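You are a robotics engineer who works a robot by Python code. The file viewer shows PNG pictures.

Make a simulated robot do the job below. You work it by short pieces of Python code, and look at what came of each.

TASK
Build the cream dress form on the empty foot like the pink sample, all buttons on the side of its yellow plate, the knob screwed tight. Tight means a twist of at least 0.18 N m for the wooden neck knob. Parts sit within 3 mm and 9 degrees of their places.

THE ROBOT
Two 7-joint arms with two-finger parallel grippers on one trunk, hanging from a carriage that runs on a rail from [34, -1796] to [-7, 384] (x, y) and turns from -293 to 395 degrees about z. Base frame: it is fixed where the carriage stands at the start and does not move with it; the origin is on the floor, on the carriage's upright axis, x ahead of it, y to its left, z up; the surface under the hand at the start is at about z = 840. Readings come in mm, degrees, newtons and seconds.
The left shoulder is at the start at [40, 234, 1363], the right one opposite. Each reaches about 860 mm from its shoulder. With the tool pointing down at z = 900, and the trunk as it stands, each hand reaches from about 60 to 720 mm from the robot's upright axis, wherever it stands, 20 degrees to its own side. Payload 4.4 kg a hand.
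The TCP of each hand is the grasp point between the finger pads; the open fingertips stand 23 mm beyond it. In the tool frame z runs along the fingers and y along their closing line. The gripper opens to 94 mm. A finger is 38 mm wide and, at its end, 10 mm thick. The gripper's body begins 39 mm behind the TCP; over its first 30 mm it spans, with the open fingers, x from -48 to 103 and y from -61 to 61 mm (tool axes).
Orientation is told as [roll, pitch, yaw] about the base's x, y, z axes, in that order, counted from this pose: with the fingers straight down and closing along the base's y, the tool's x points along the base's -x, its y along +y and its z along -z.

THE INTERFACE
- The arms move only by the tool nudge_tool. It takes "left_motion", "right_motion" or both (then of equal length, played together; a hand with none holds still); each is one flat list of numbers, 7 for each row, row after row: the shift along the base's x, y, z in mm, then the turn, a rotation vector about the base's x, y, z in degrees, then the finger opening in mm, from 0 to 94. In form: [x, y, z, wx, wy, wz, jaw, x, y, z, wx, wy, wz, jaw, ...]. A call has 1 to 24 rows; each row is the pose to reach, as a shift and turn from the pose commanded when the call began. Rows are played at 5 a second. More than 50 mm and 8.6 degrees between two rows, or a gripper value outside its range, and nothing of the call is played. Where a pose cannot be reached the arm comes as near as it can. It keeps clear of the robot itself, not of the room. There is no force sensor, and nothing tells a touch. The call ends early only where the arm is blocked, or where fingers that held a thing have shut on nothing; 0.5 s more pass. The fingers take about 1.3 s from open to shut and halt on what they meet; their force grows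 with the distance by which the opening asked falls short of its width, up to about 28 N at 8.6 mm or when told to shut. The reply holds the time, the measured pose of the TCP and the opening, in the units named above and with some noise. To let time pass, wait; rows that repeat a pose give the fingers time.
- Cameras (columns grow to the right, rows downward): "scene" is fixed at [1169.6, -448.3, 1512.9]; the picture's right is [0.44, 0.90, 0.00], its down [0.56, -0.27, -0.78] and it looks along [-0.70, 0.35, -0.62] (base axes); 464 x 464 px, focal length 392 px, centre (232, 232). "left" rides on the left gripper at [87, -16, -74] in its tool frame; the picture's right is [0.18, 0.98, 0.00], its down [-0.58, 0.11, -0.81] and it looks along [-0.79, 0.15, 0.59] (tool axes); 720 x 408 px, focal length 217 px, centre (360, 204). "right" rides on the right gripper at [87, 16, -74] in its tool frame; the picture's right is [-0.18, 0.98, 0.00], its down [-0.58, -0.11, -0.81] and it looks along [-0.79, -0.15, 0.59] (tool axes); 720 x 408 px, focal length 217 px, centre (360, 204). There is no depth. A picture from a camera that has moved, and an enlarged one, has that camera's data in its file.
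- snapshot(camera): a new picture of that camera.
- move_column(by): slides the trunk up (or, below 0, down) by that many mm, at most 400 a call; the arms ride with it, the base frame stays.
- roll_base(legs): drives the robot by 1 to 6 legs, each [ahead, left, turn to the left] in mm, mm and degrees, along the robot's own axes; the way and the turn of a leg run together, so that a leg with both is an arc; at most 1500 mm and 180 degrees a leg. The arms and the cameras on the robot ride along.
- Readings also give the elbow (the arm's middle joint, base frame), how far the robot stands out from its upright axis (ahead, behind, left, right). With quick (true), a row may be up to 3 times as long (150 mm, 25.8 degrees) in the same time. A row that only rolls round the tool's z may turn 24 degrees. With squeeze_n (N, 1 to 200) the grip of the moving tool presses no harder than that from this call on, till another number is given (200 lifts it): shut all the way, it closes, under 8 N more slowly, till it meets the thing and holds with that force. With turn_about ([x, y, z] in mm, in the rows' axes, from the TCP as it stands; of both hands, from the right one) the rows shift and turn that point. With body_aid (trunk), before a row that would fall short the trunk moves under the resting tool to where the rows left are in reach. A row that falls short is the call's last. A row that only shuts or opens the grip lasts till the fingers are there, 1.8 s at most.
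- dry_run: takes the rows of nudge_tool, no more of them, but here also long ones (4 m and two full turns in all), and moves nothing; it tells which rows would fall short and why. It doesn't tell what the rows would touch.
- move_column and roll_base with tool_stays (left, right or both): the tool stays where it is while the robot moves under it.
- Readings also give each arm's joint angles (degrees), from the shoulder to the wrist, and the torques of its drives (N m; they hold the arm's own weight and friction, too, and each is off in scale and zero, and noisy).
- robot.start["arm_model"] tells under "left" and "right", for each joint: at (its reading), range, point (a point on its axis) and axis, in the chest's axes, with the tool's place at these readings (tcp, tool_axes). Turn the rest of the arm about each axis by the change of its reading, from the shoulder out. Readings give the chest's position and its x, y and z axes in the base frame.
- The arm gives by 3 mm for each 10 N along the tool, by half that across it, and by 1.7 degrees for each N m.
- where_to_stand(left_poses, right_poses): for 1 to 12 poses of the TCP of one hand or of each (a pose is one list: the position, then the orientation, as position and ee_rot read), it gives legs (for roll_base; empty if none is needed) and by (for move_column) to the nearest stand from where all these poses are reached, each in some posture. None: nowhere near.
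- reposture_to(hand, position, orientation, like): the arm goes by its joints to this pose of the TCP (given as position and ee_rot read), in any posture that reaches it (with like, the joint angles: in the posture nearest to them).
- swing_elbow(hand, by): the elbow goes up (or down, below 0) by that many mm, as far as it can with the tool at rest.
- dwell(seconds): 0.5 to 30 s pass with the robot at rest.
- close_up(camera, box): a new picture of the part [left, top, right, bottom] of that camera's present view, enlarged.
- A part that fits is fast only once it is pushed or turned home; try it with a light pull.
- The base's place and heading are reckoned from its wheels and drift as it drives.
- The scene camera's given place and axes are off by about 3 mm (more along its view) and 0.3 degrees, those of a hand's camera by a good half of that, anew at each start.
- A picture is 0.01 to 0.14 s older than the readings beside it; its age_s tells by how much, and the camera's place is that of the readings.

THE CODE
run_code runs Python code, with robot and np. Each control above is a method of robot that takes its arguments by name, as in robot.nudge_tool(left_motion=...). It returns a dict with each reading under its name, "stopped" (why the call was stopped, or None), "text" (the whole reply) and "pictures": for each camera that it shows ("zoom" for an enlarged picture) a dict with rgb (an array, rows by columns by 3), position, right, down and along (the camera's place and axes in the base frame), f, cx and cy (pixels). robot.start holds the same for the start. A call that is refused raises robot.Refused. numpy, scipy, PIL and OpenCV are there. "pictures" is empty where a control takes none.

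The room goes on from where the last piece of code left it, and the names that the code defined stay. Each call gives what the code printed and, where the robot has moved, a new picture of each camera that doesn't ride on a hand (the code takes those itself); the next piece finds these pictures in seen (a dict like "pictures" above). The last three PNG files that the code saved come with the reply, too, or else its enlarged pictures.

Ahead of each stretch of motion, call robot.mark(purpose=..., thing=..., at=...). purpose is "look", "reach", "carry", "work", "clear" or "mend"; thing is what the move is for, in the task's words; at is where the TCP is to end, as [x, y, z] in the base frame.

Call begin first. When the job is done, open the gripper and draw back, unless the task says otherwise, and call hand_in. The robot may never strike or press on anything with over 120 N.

Request:
begin()

```text
The code runs in /workdir/runs/start0.
time: 0.0
left_position: [505.7, 255.1, 1163.2]
left_ee_rot: [0.0, 0.0, 0.0]
left_grip_width: 93.9
left_joint angles: [51.9, 40.7, -43.0, 107.0, 66.6, -115.2, 49.1]
left_joint torques: [13.23, 6.66, 7.92, 3.1, 0.17, 0.0, 0.02]
left_elbow: [287.3, 463.6, 1196.5]
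right_position: [539.4, -307.4, 1172.1]
right_ee_rot: [0.0, 0.0, 0.0]
right_grip_width: 94.1
right_joint angles: [53.1, 42.2, -39.3, 98.4, 64.6, -115.2, 38.4]
right_joint torques: [19.6, 5.32, 7.56, 3.82, -0.05, -0.01, -0.06]
right_elbow: [287.1, -470.3, 1210.9]
trunk travel left (down, up): [-500.0, 270.0]
robot x, y, heading: [-1.9, 0.3, 0.2]
stands out: [595.0, 94.0, 546.0, 556.0]
chest position: [0.4, 0.4, 1363.7]
chest axes: [[1.0, 0.0, 0.0], [0.0, 1.0, 0.0], [0.0, 0.0, 1.0]]
at 0 s; pictures: scene
```

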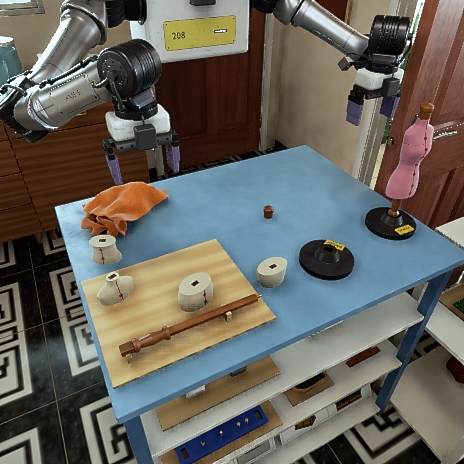

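```python
from PIL import Image
import json
def save(p,name,scale=1):
    im=Image.fromarray(p['rgb'])
    if scale!=1: im=im.resize((int(im.width*scale),int(im.height*scale)),Image.LANCZOS)
    im.save(name)
print({k:v for k,v in robot.start.items() if k!='pictures'})
print({k:v for k,v in robot.start['pictures']['scene'].items() if k!='rgb'})
for i,b in enumerate([[70,200,290,400],[240,190,380,310],[340,90,464,250]]):
    r=robot.close_up(camera='scene',box=b)
    p=r['pictures']['zoom']
    print(p['rgb'].shape,{k:v for k,v in p.items() if k!='rgb'})
    save(p,f'z{i}.png')
```

```text
{'stopped': None, 'text': 'time: 0.0\nleft_position: [505.7, 255.1, 1163.2]\nleft_ee_rot: [0.0, 0.0, 0.0]\nleft_grip_width: 93.9\nleft_joint angles: [51.9, 40.7, -43.0, 107.0, 66.6, -115.2, 49.1]\nleft_joint torques: [13.23, 6.66, 7.92, 3.1, 0.17, 0.0, 0.02]\nleft_elbow: [287.3, 463.6, 1196.5]\nright_position: [539.4, -307.4, 1172.1]\nright_ee_rot: [0.0, 0.0, 0.0]\nright_grip_width: 94.1\nright_joint angles: [53.1, 42.2, -39.3, 98.4, 64.6, -115.2, 38.4]\nright_joint torques: [19.6, 5.32, 7.56, 3.82, -0.05, -0.01, -0.06]\nright_elbow: [287.1, -470.3, 1210.9]\ntrunk travel left (down, up): [-500.0, 270.0]\nrobot x, y, heading: [-1.9, 0.3, 0.2]\nstands out: [595.0, 94.0, 546.0, 556.0]\nchest position: [0.4, 0.4, 1363.7]\nchest axes: [[1.0, 0.0, 0.0], [0.0, 1.0, 0.0], [0.0, 0.0, 1.0]]', 'time': 0.0, 'left_position': [505.7, 255.1, 1163.2], 'left_ee_rot': [0.0, 0.0, 0.0], 'left_grip_width': 93.9, 'left_joint angles': [51.9, 40.7, -43.0, 107.0, 66.6, -115.2, 49.1], 'left_joint torques': [13.23, 6.66, 7.92, 3.1, 0.17, 0.0, 0.02], 'left_elbow': [287.3, 463.6, 1196.5], 'right_position': [539.4, -307.4, 1172.1], 'right_ee_rot': [0.0, 0.0, 0.0], 'right_grip_width': 94.1, 'right_joint angles': [53.1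, 42.2, -39.3, 98.4, 64.6, -115.2, 38.4], 'right_joint torques': [19.6, 5.32, 7.56, 3.82, -0.05, -0.01, -0.06], 'right_elbow': [287.1, -470.3, 1210.9], 'trunk travel left (down, up)': [-500.0, 270.0], 'robot x, y, heading': [-1.9, 0.3, 0.2], 'stands out': [595.0, 94.0, 546.0, 556.0], 'chest position': [0.4, 0.4, 1363.7], 'chest axes': [[1.0, 0.0, 0.0], [0.0, 1.0, 0.0], [0.0, 0.0, 1.0]], 'arm_model': {'left': {'at': [51.93, 40.73, -42.95, 106.96, 66.64, -115.17, 49.12], 'range': [[-66.0, 170.0], [-23.0, 147.0], [-147.0, 147.0], [2.0, 144.0], [-164.0, 164.0], [-115.0, 115.0], [-172.0, 172.0]], 'point': [[40.0, 161.4, 0.0], [40.0, 234.4, 0.0], [107.0, 307.7, -52.5], [288.5, 462.6, -165.6], [375.3, 406.1, -132.5], [506.5, 254.6, -38.4], [506.5, 254.6, -93.4]], 'axis': [[0.0, -1.0, 0.0], [0.6167, 0.0, 0.7872], [-0.5966, -0.6525, 0.4673], [-0.0443, -0.5546, -0.8309], [-0.5925, 0.6842, -0.4252], [-0.756, -0.6546, 0.0], [0.0001, -0.0001, 1.0]], 'slides': [False, False, False, False, False, False, False], 'tcp': [506.5, 254.7, -200.4], 'tool_axes': [[-1.0, -0.0002, 0.0001], [-0.0002, 1.0, 0.0001], [-0.0001, 0.0001, -1.0]]}, 'right': {'at': [53.1, 42.19, -39.28, 98.43, 64.65, -115.17, 38.37], 'range': [[-66.0, 170.0], [-23.0, 147.0], [-147.0, 147.0], [2.0, 144.0], [-164.0, 164.0], [-115.0, 115.0], [-172.0, 172.0]], 'point': [[40.0, -161.4, 0.0], [40.0, -234.3, 0.0], [106.6, -309.8, -50.0], [287.1, -471.2, -155.2], [383.0, -431.2, -123.1], [539.9, -306.7, -29.0], [540.0, -306.8, -84.0]], 'axis': [[0.0, -1.0, 0.0], [-0.6005, 0.0, -0.7996], [0.5925, -0.6715, -0.4449], [-0.0356, -0.5736, 0.8184], [0.7093, 0.5624, 0.425], [0.621, -0.7838, 0.0009], [0.0003, -0.0008, -1.0]], 'slides': [False, False, False, False, False, False, False], 'tcp': [540.0, -306.9, -191.0], 'tool_axes': [[-1.0,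 -0.0004, -0.0003], [-0.0004, 1.0, -0.0008], [0.0003, -0.0008, -1.0]]}}}
{'position': array([1169.6, -448.3, 1512.9]), 'right': array([0.443 , 0.8965, 0.    ]), 'down': array([ 0.5557, -0.2746, -0.7847]), 'along': array([-0.7035,  0.3476, -0.6198]), 'f': 392.4, 'cx': 232.0, 'cy': 232.0, 'age_s': 0.024}
(464, 464, 3) {'position': array([1169.6, -448.3, 1512.9]), 'right': array([0.443 , 0.8965, 0.    ]), 'down': array([ 0.5557, -0.2746, -0.7847]), 'along': array([-0.7035,  0.3476, -0.6198]), 'f': 827.7, 'cx': 341.7, 'cy': 88.6, 'age_s': 0.024}
(464, 464, 3) {'position': array([1169.6, -448.3, 1512.9]), 'right': array([0.443 , 0.8965, 0.    ]), 'down': array([ 0.5557, -0.2746, -0.7847]), 'along': array([-0.7035,  0.3476, -0.6198]), 'f': 1300.6, 'cx': -26.5, 'cy': 172.3, 'age_s': 0.024}
(464, 464, 3) {'position': array([1169.6, -448.3, 1512.9]), 'right': array([0.443 , 0.8965, 0.    ]), 'down': array([ 0.5557, -0.2746, -0.7847]), 'along': array([-0.7035,  0.3476, -0.6198]), 'f': 1138.1, 'cx': -208.8, 'cy': 411.8, 'age_s': 0.024}
at 0 s; pictures: z0.png, z1.png, z2.png
```

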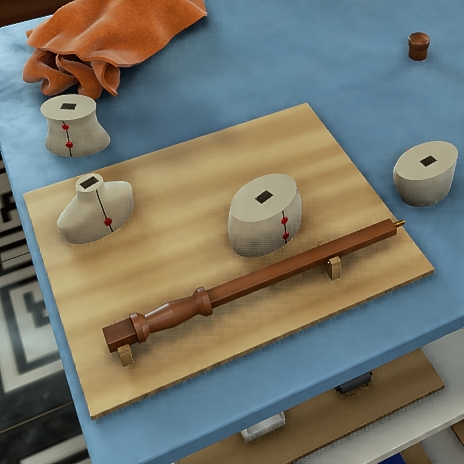

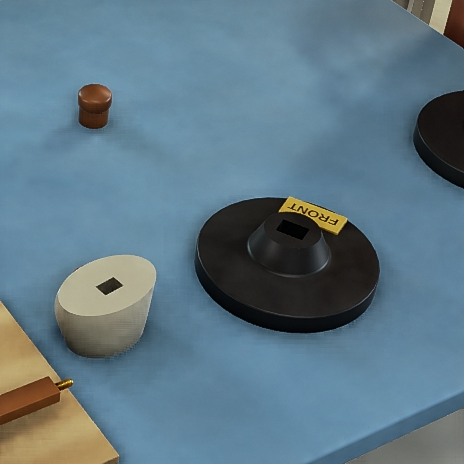

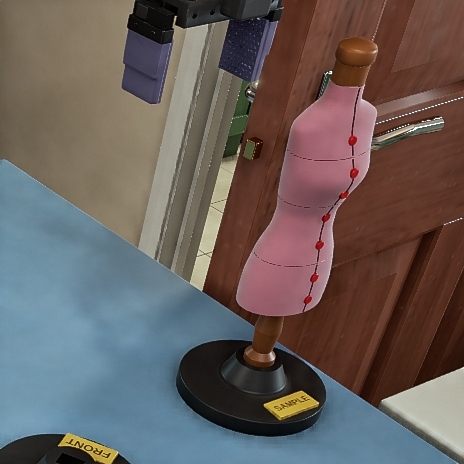

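```python
P={}
for c in ['left','right']:
    r=robot.snapshot(camera=c)
    p=r['pictures'][c]; P[c+'0']=p
    print({k:v for k,v in p.items() if k!='rgb'})
    save(p,f'{c}.png',2)
```

```text
{'position': array([ 420.3,  238.8, 1237.7]), 'right': array([-1.838e-01,  9.830e-01,  7.000e-04]), 'down': array([0.582 , 0.1082, 0.8059]), 'along': array([ 0.7922,  0.1486, -0.592 ]), 'f': 216.9, 'cx': 360.0, 'cy': 204.0, 'age_s': 0.041}
{'position': array([ 453. , -291.2, 1245.8]), 'right': array([ 0.1834,  0.9831, -0.0014]), 'down': array([ 0.5807, -0.1072,  0.8071]), 'along': array([ 0.7932, -0.1488, -0.5905]), 'f': 216.9, 'cx': 360.0, 'cy': 204.0, 'age_s': 0.035}
at 0 s; pictures: left.png, right.png
```

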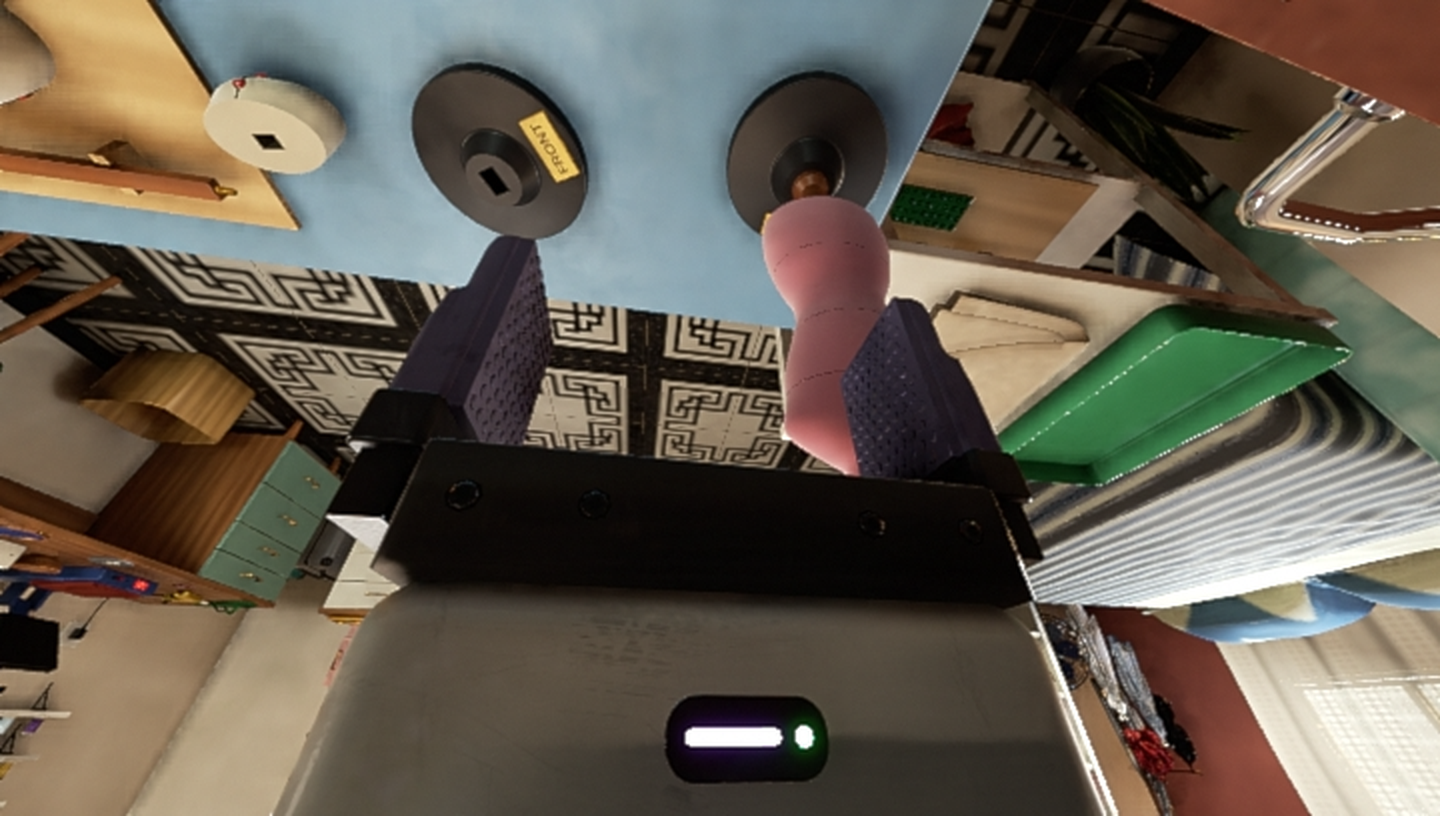

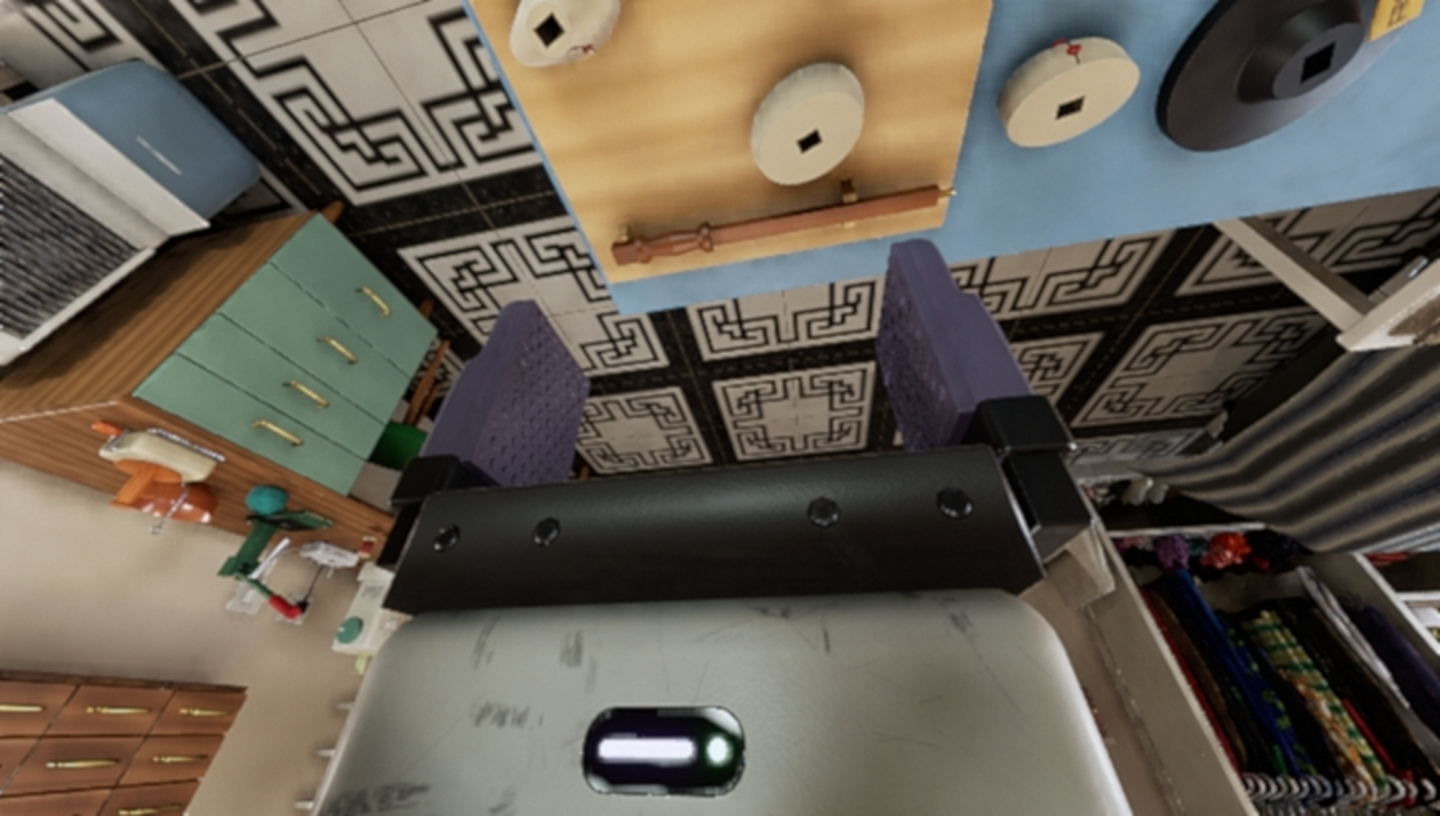

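```python
from PIL import ImageDraw
import cv2
from scipy.spatial.transform import Rotation as Rot
from scipy.optimize import least_squares
np.set_printoptions(precision=2,suppress=True,linewidth=150)
def zoom(cam,cx,cy,k=6):
    W,H=(464,464) if cam=='scene' else (720,408)
    w,h=W/k,H/k
    l=min(max(0,cx-w/2),W-w); t=min(max(0,cy-h/2),H-h)
    return robot.close_up(camera=cam,box=[int(round(l)),int(round(t)),int(round(l+w)),int(round(t+h))])['pictures']['zoom']
def show(p,name,s=2,pts=None,lines=None,grid=True,gamma=1.0):
    a=p['rgb']
    if gamma!=1: a=(255*(a/255.)**gamma).astype(np.uint8)
    im=Image.fromarray(a).resize((int(a.shape[1]*s),int(a.shape[0]*s)),Image.BICUBIC)
    d=ImageDraw.Draw(im)
    if grid:
        for x in range(0,a.shape[1],50):
            d.line([(x*s,0),(x*s,8)],fill=(255,255,0)); d.text((x*s+2,8),str(x),fill=(255,255,0))
        for y in range(0,a.shape[0],50):
            d.line([(0,y*s),(8,y*s)],fill=(255,255,0)); d.text((10,y*s),str(y),fill=(255,255,0))
    if pts is not None:
        for X in pts:
            u,v=proj(p,X)*s; d.ellipse([u-2,v-2,u+2,v+2],outline=(0,255,0))
    if lines is not None:
        for L in lines:
            d.line([tuple(proj(p,X)*s) for X in L],fill=(0,255,0))
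    im.save(name)
def proj(p,X):
    d=np.array(X,float)-p['position']
    z=d@p['along']
    return np.stack([p['cx']+p['f']*(d@p['right'])/z,p['cy']+p['f']*(d@p['down'])/z],-1)
def ray(p,u,v):
    d=p['along']+p['right']*(u-p['cx'])/p['f']+p['down']*(v-p['cy'])/p['f']
    return d/np.linalg.norm(d)
def onz(p,u,v,z):
    d=ray(p,u,v); return p['position']+d*(z-p['position'][2])/d[2]
def tri(*obs):
    A=np.zeros((3,3));b=np.zeros(3)
    for p,u,v in obs:
        d=ray(p,u,v);M=np.eye(3)-np.outer(d,d);A+=M;b+=M@p['position']
    X=np.linalg.solve(A,b)
    return X,np.array([np.linalg.norm(np.cross(X-p['position'],ray(p,u,v))) for p,u,v in obs])
P['s_foot']=zoom('scene',327,259); P['l_foot']=zoom('left',250,75,4); P['r_foot']=zoom('right',645,40,4)
for k in ['s_foot','l_foot','r_foot']:
    print(P[k]['rgb'].shape); show(P[k],k+'.png',2,gamma=0.6)
```

```text
(464, 464, 3)
(408, 720, 3)
(408, 720, 3)
at 0 s; pictures: s_foot.png, l_foot.png, r_foot.png
```

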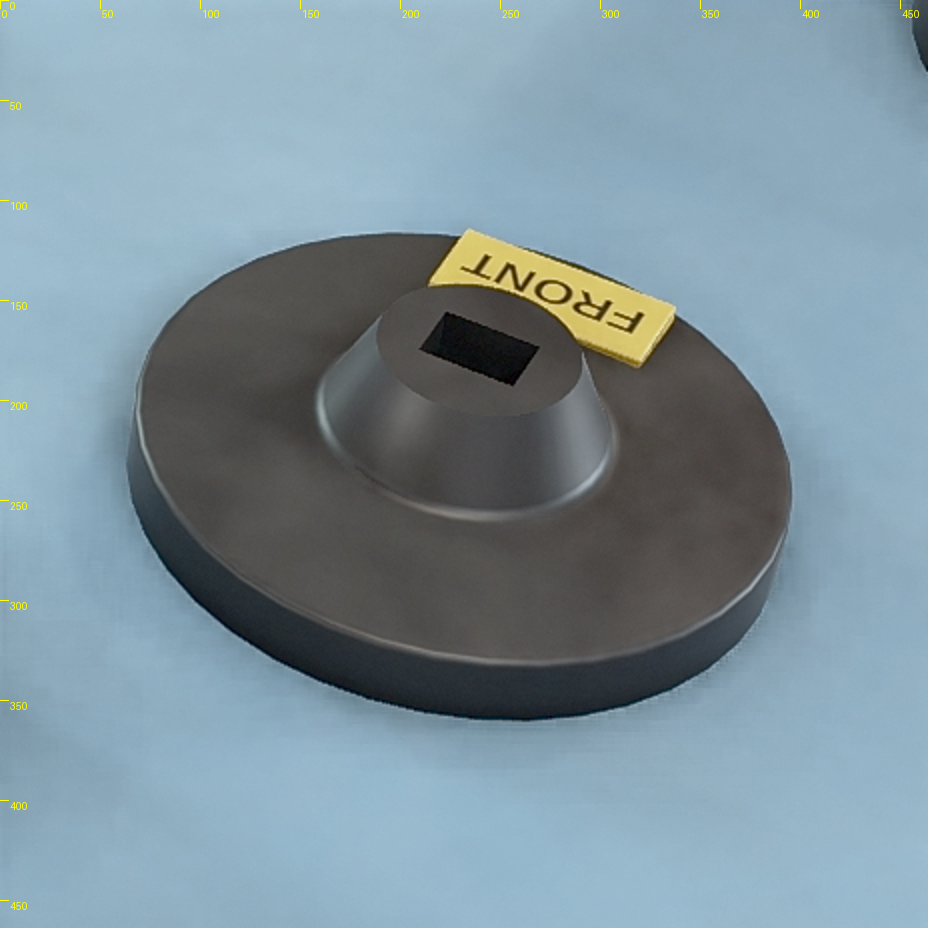

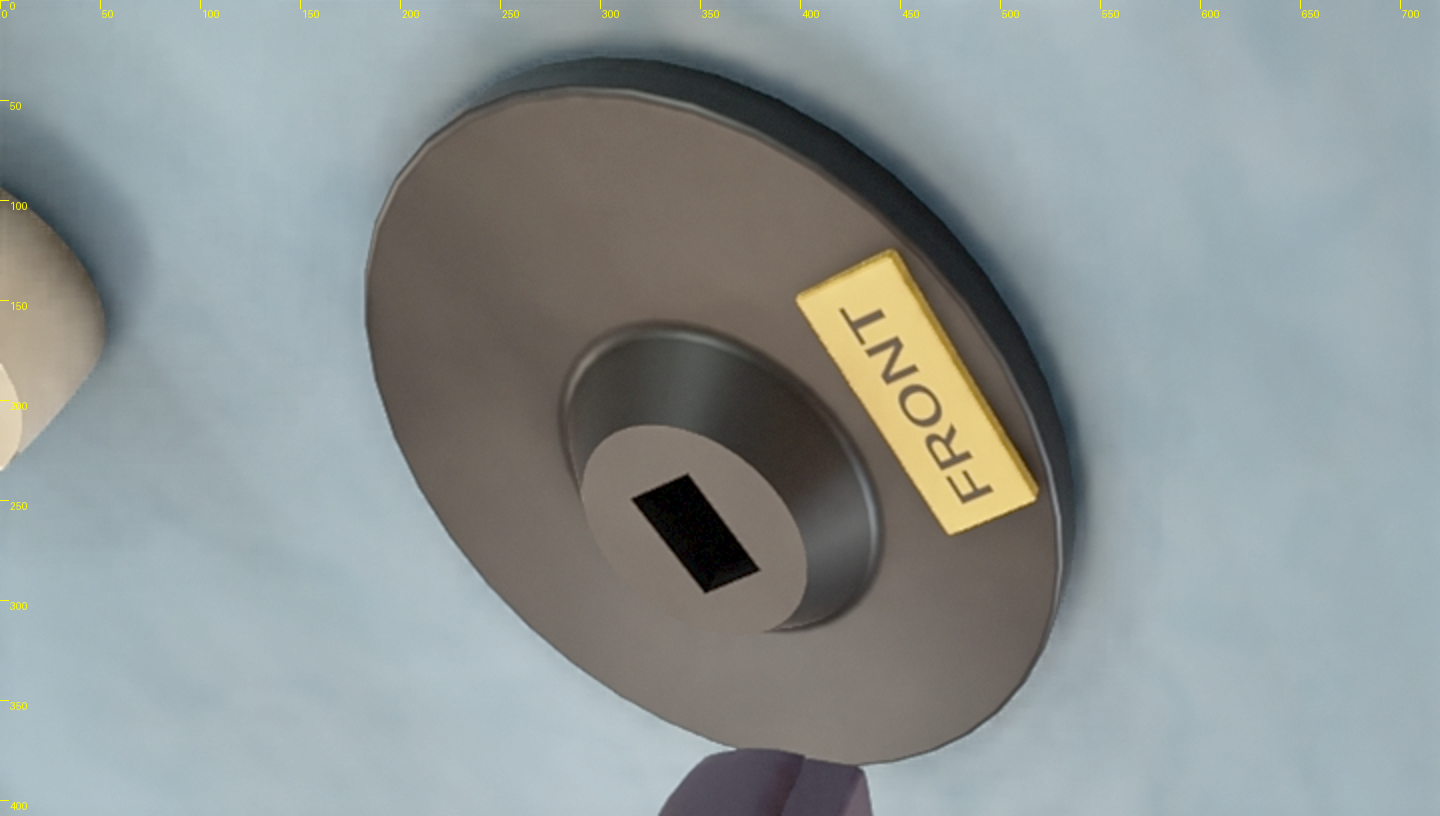

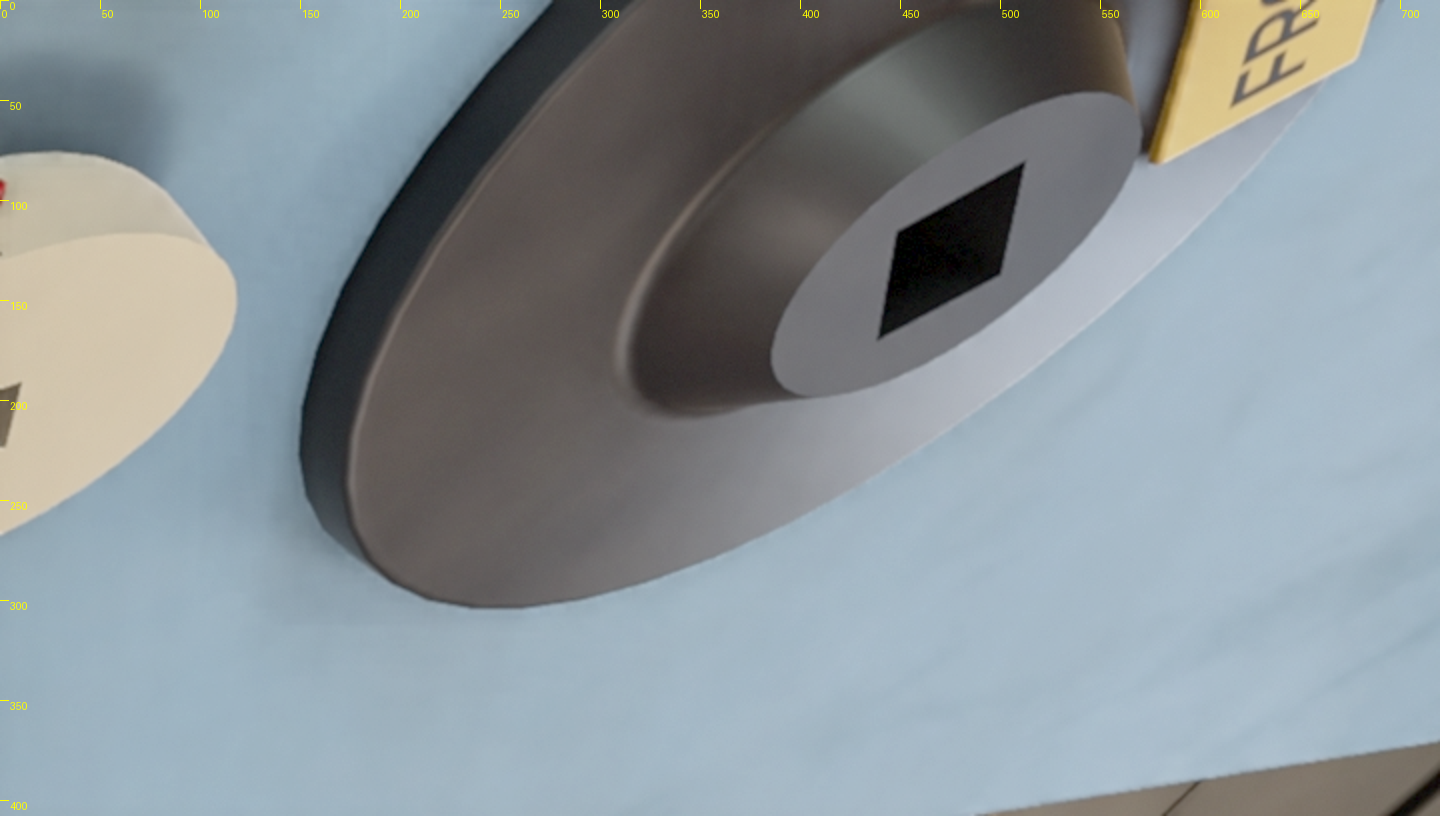

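```python
S=np.array([(447,311),(540,347),(515,387),(420,349)])/2
L=np.array([(689,473),(761,570),(706,594),(631,498)])/2
R=np.array([(1026,160),(1001,273),(877,341),(897,232)])/2
OBS=[]
sock=[]
for s,l,r_ in zip(S,L,R):
    o=[(P['s_foot'],*s),(P['l_foot'],*l),(P['r_foot'],*r_)]
    OBS.append(o)
    X,e=tri(*o); sock.append(X); print(X,e,tri(*o[1:]))
sock=np.array(sock); print(sock.mean(0))
for i in range(4):
    d=sock[(i+1)%4]-sock[i]; print(np.linalg.norm(d),np.degrees(np.arctan2(d[1],d[0])))
P['s_p1']=zoom('scene',150,343); P['s_p2']=zoom('scene',232,308); P['r_p']=zoom('right',392,110,4)
for k in ['s_p1','s_p2','r_p']:
    show(P[k],k+'.png',2,gamma=0.8)
```

```text
[611.13  89.87 882.98] [3.81 3.44 1.38] (array([613.67,  92.05, 880.45]), array([0.15, 0.15]))
[628.61 100.11 882.92] [3.6  3.35 1.26] (array([631.19, 102.24, 880.49]), array([0.28, 0.28]))
[636.23  87.85 882.77] [3.55 3.25 1.28] (array([638.78,  89.9 , 880.42]), array([0.16, 0.16]))
[618.44  77.45 882.96] [3.74 3.36 1.4 ] (array([620.98,  79.54, 880.48]), array([0.06, 0.06]))
[623.6   88.82 882.91]
20.265815403194445 30.356818156621404
14.433469864657654 -58.141836983837216
20.6107236127847 -149.70402195875042
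14.405880100193679 120.49231224241767
at 0 s; pictures: s_p1.png, s_p2.png, r_p.png
```

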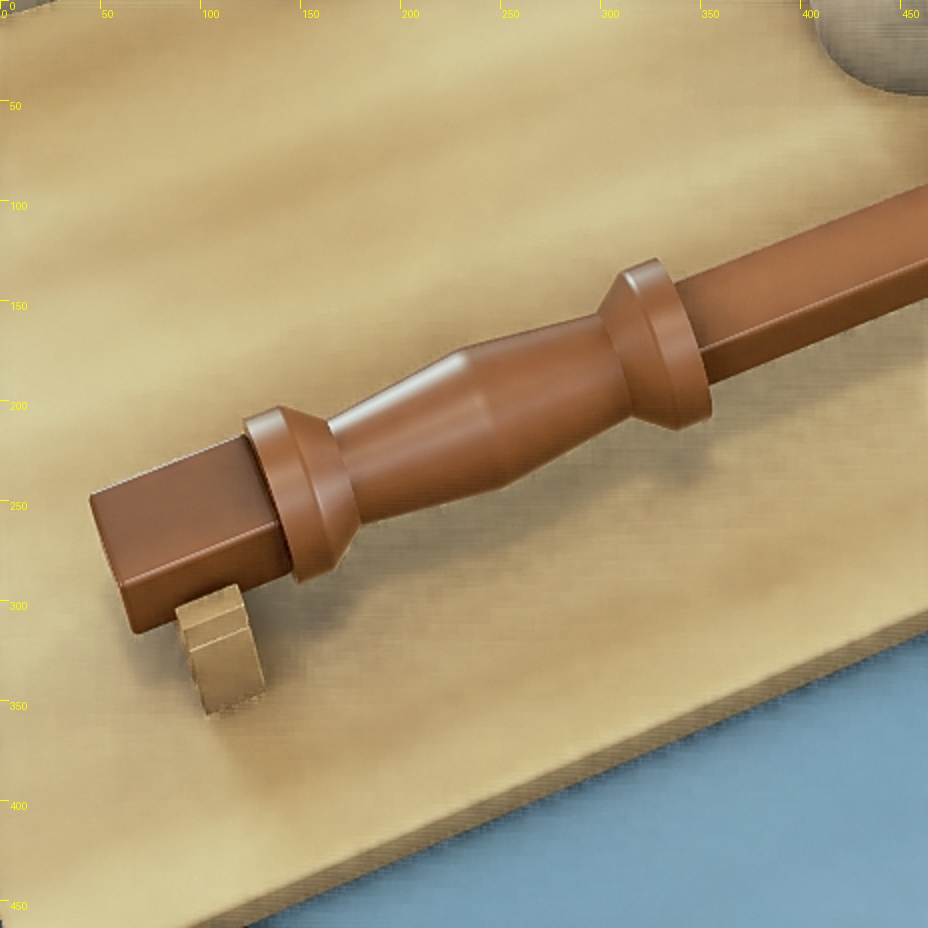

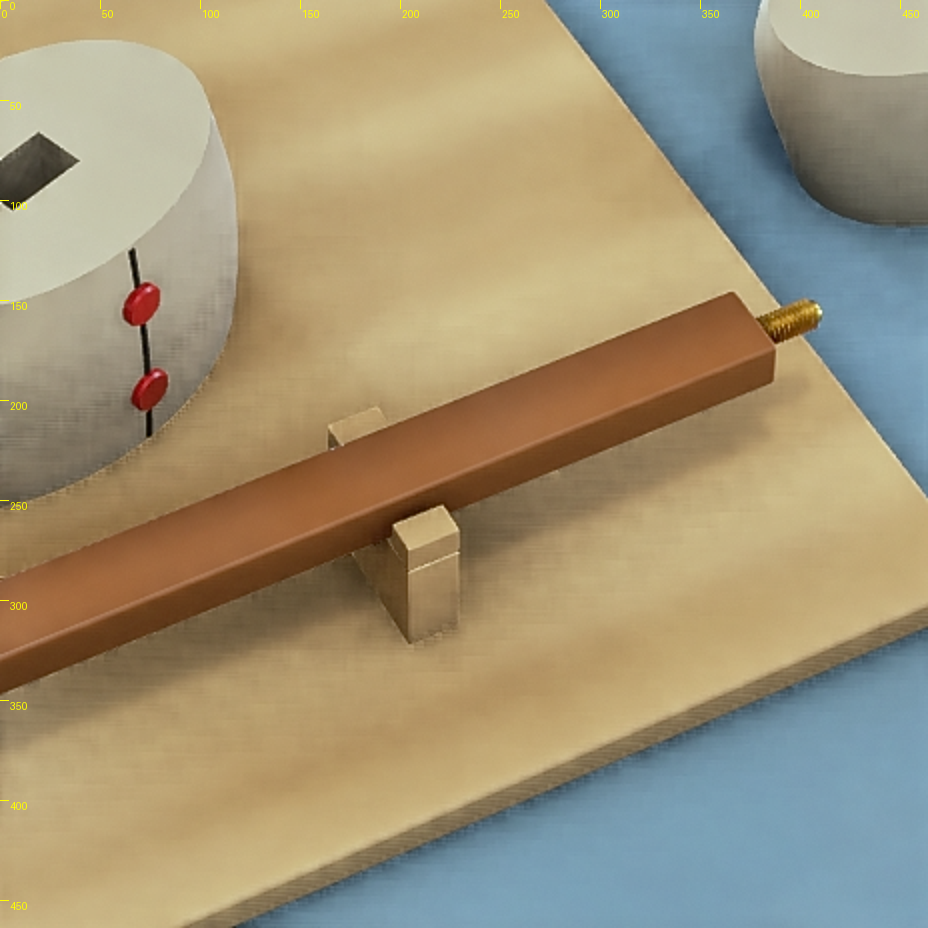

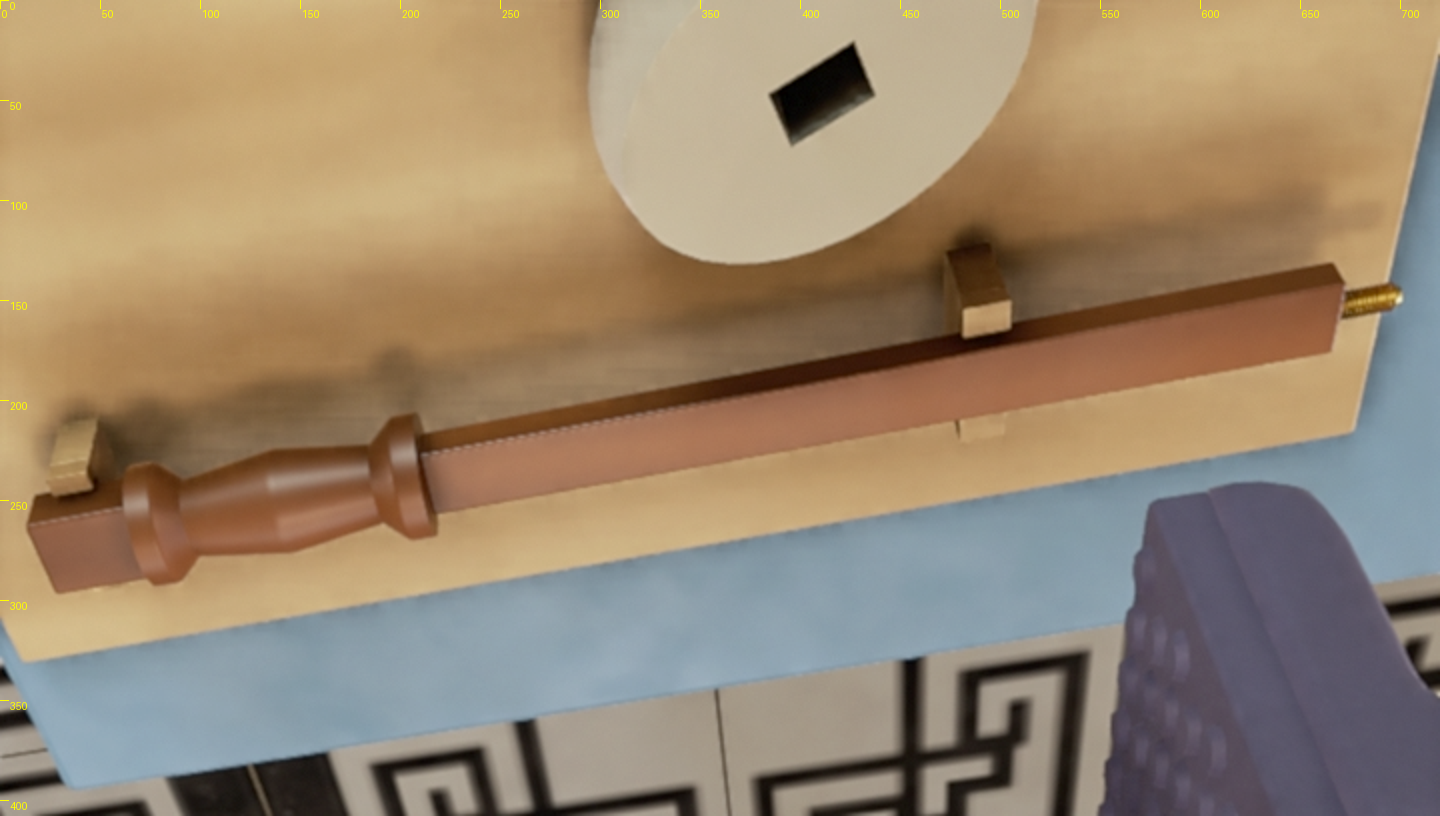

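```python
P['s_hip']=zoom('scene',196,293); P['s_bust']=zoom('scene',272,273); P['s_waist']=zoom('scene',105,250); P['s_neck']=zoom('scene',115,288); P['s_knob']=zoom('scene',268,212)
for k in ['s_hip','s_bust','s_waist']:
    show(P[k],k+'.png',2)
```

```text
at 0 s; pictures: s_hip.png, s_bust.png, s_waist.png
```

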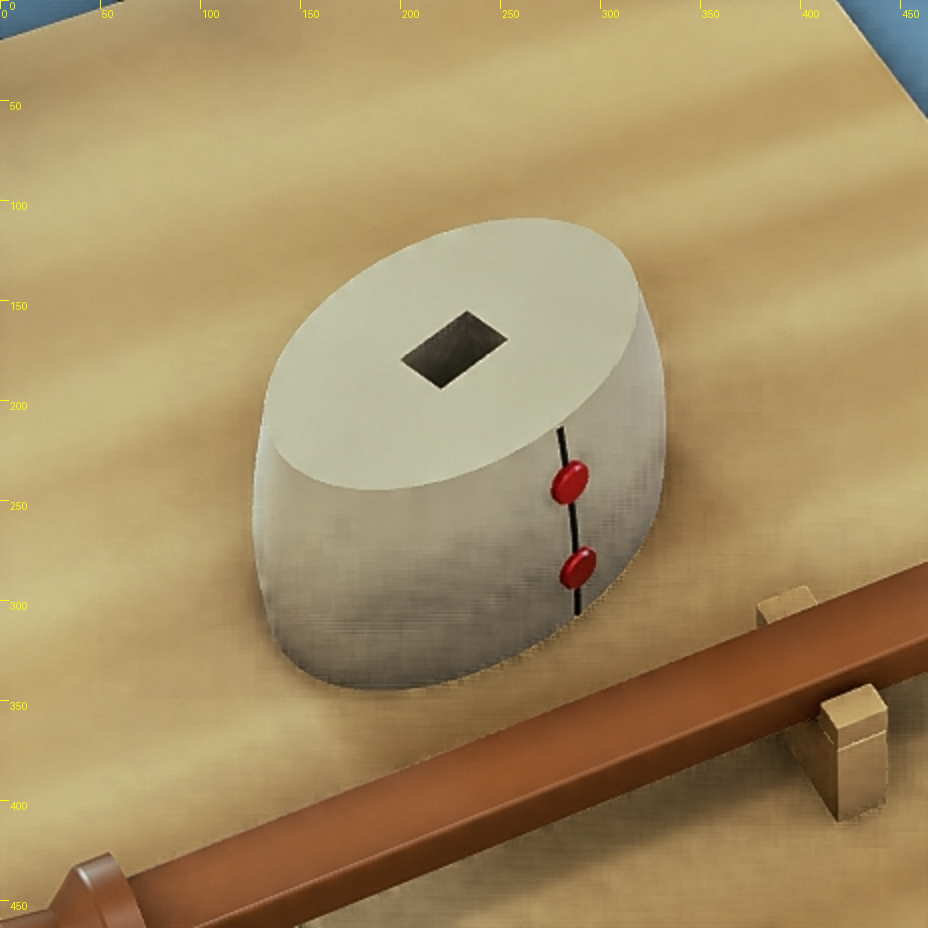

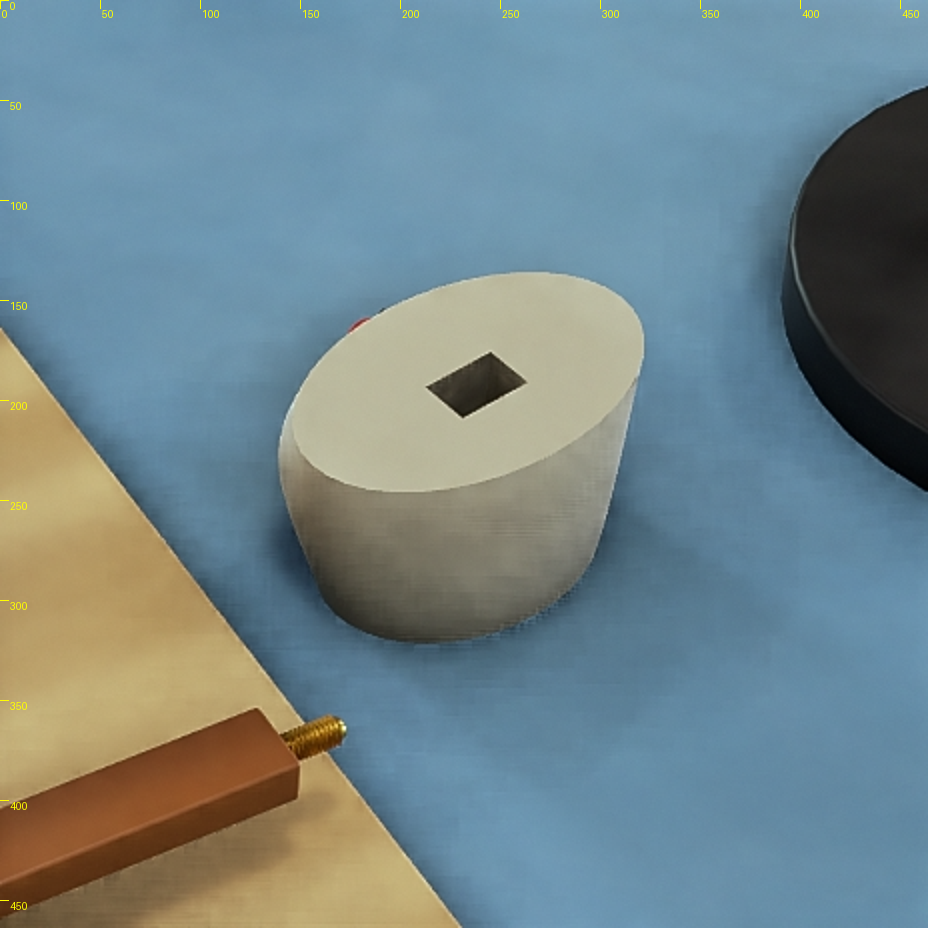

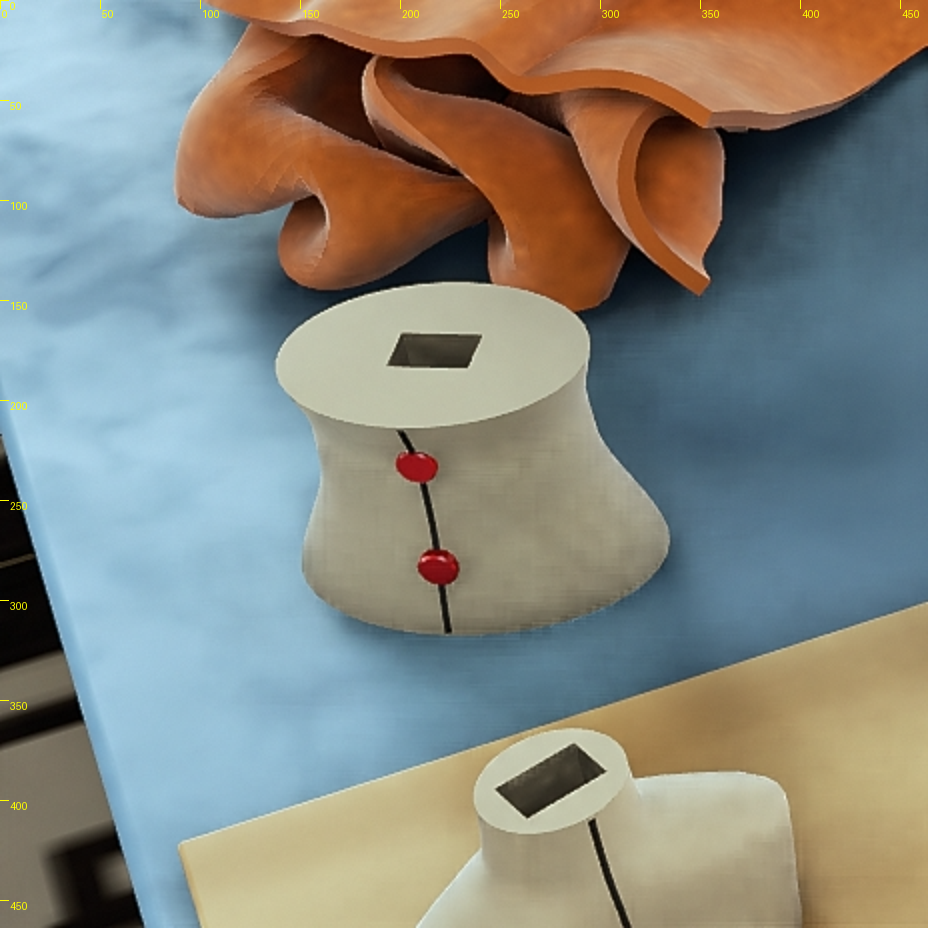

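```python
P['s_samp']=zoom('scene',405,170,3.2)
for k in ['s_neck','s_knob','s_samp']:
    show(P[k],k+'.png',2)
```

```text
at 0 s; pictures: s_neck.png, s_knob.png, s_samp.png
```

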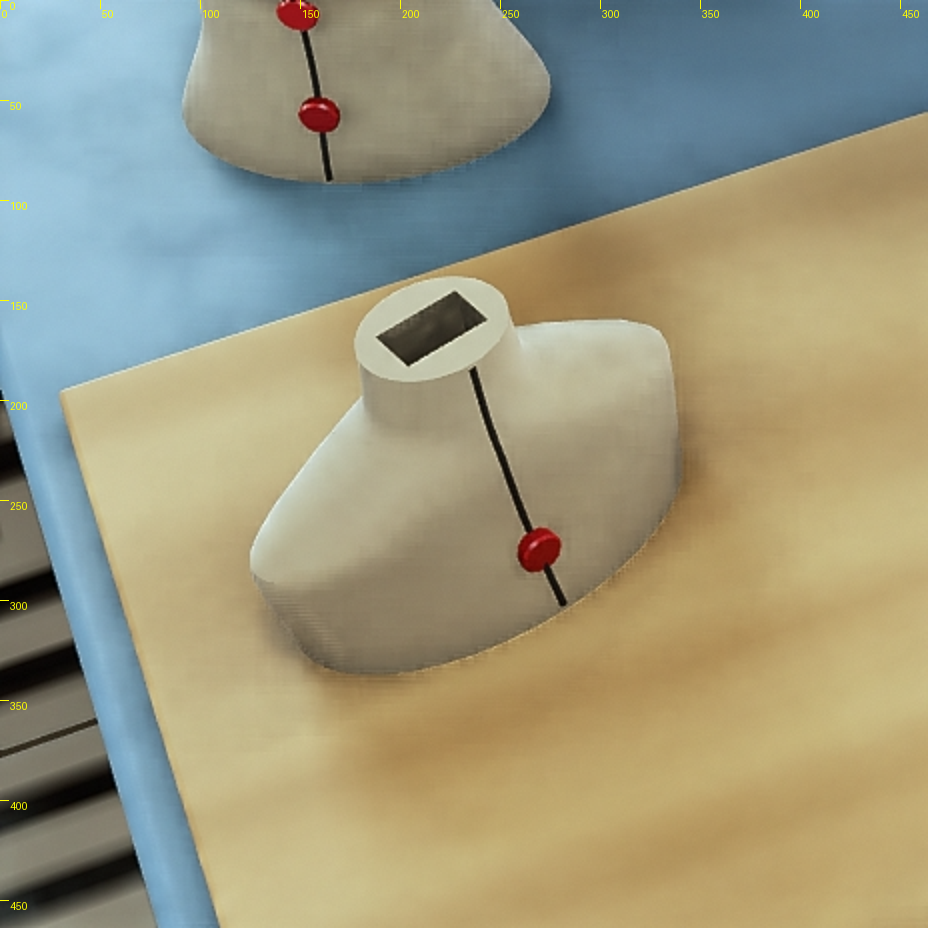

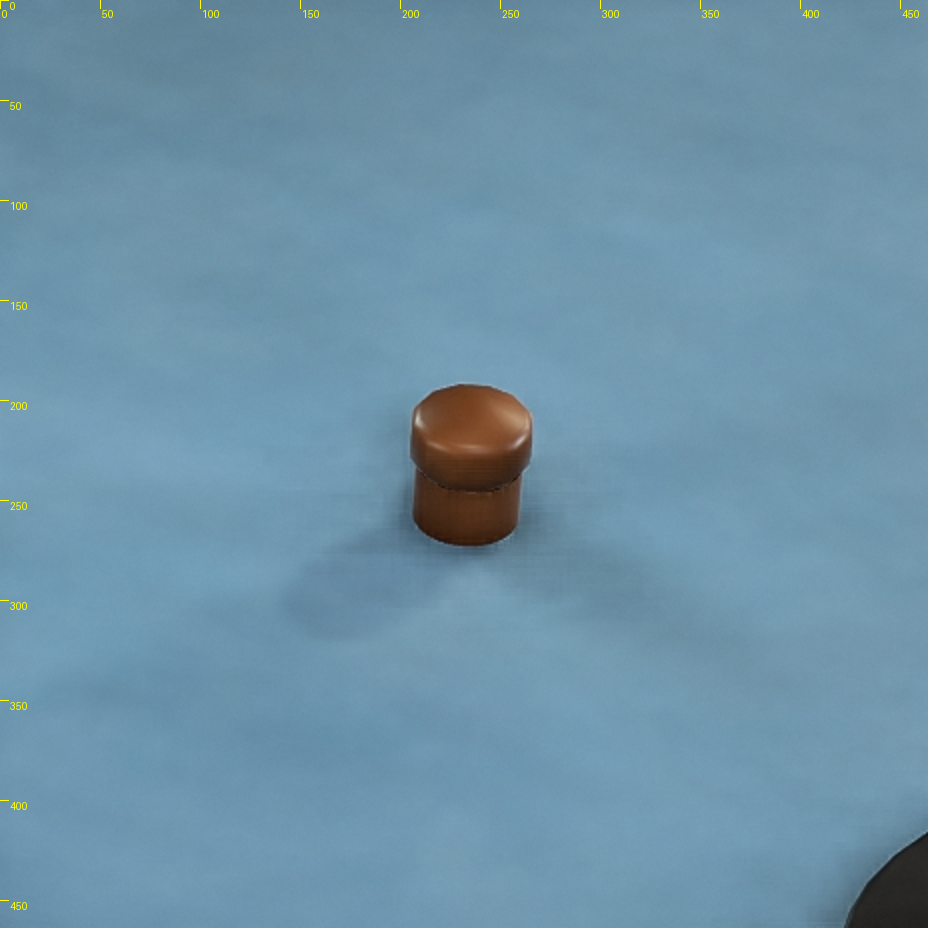

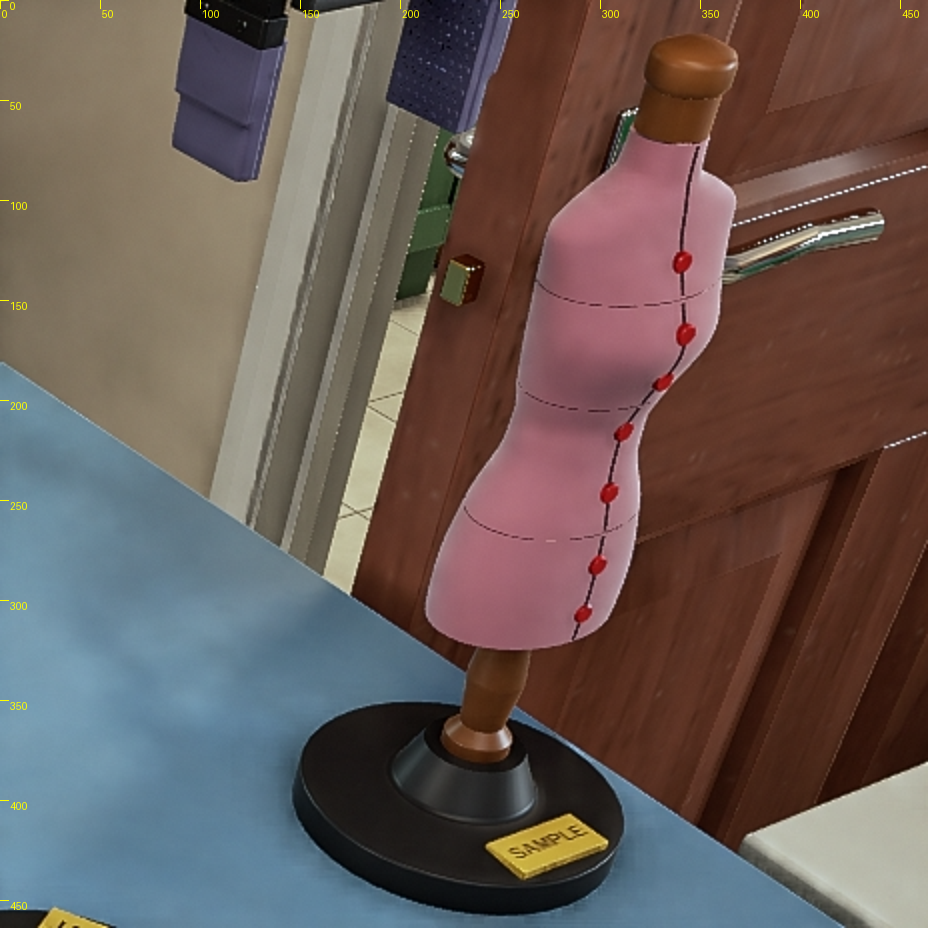

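```python
P['r_hipbust']=zoom('right',472,55,3.4); P['r_neck']=zoom('right',282,25,6); P['l_bust']=zoom('left',110,72,4)
for k in ['r_hipbust','r_neck','l_bust']:
    show(P[k],k+'.png',2)
```

```text
at 0 s; pictures: r_hipbust.png, r_neck.png, l_bust.png
```

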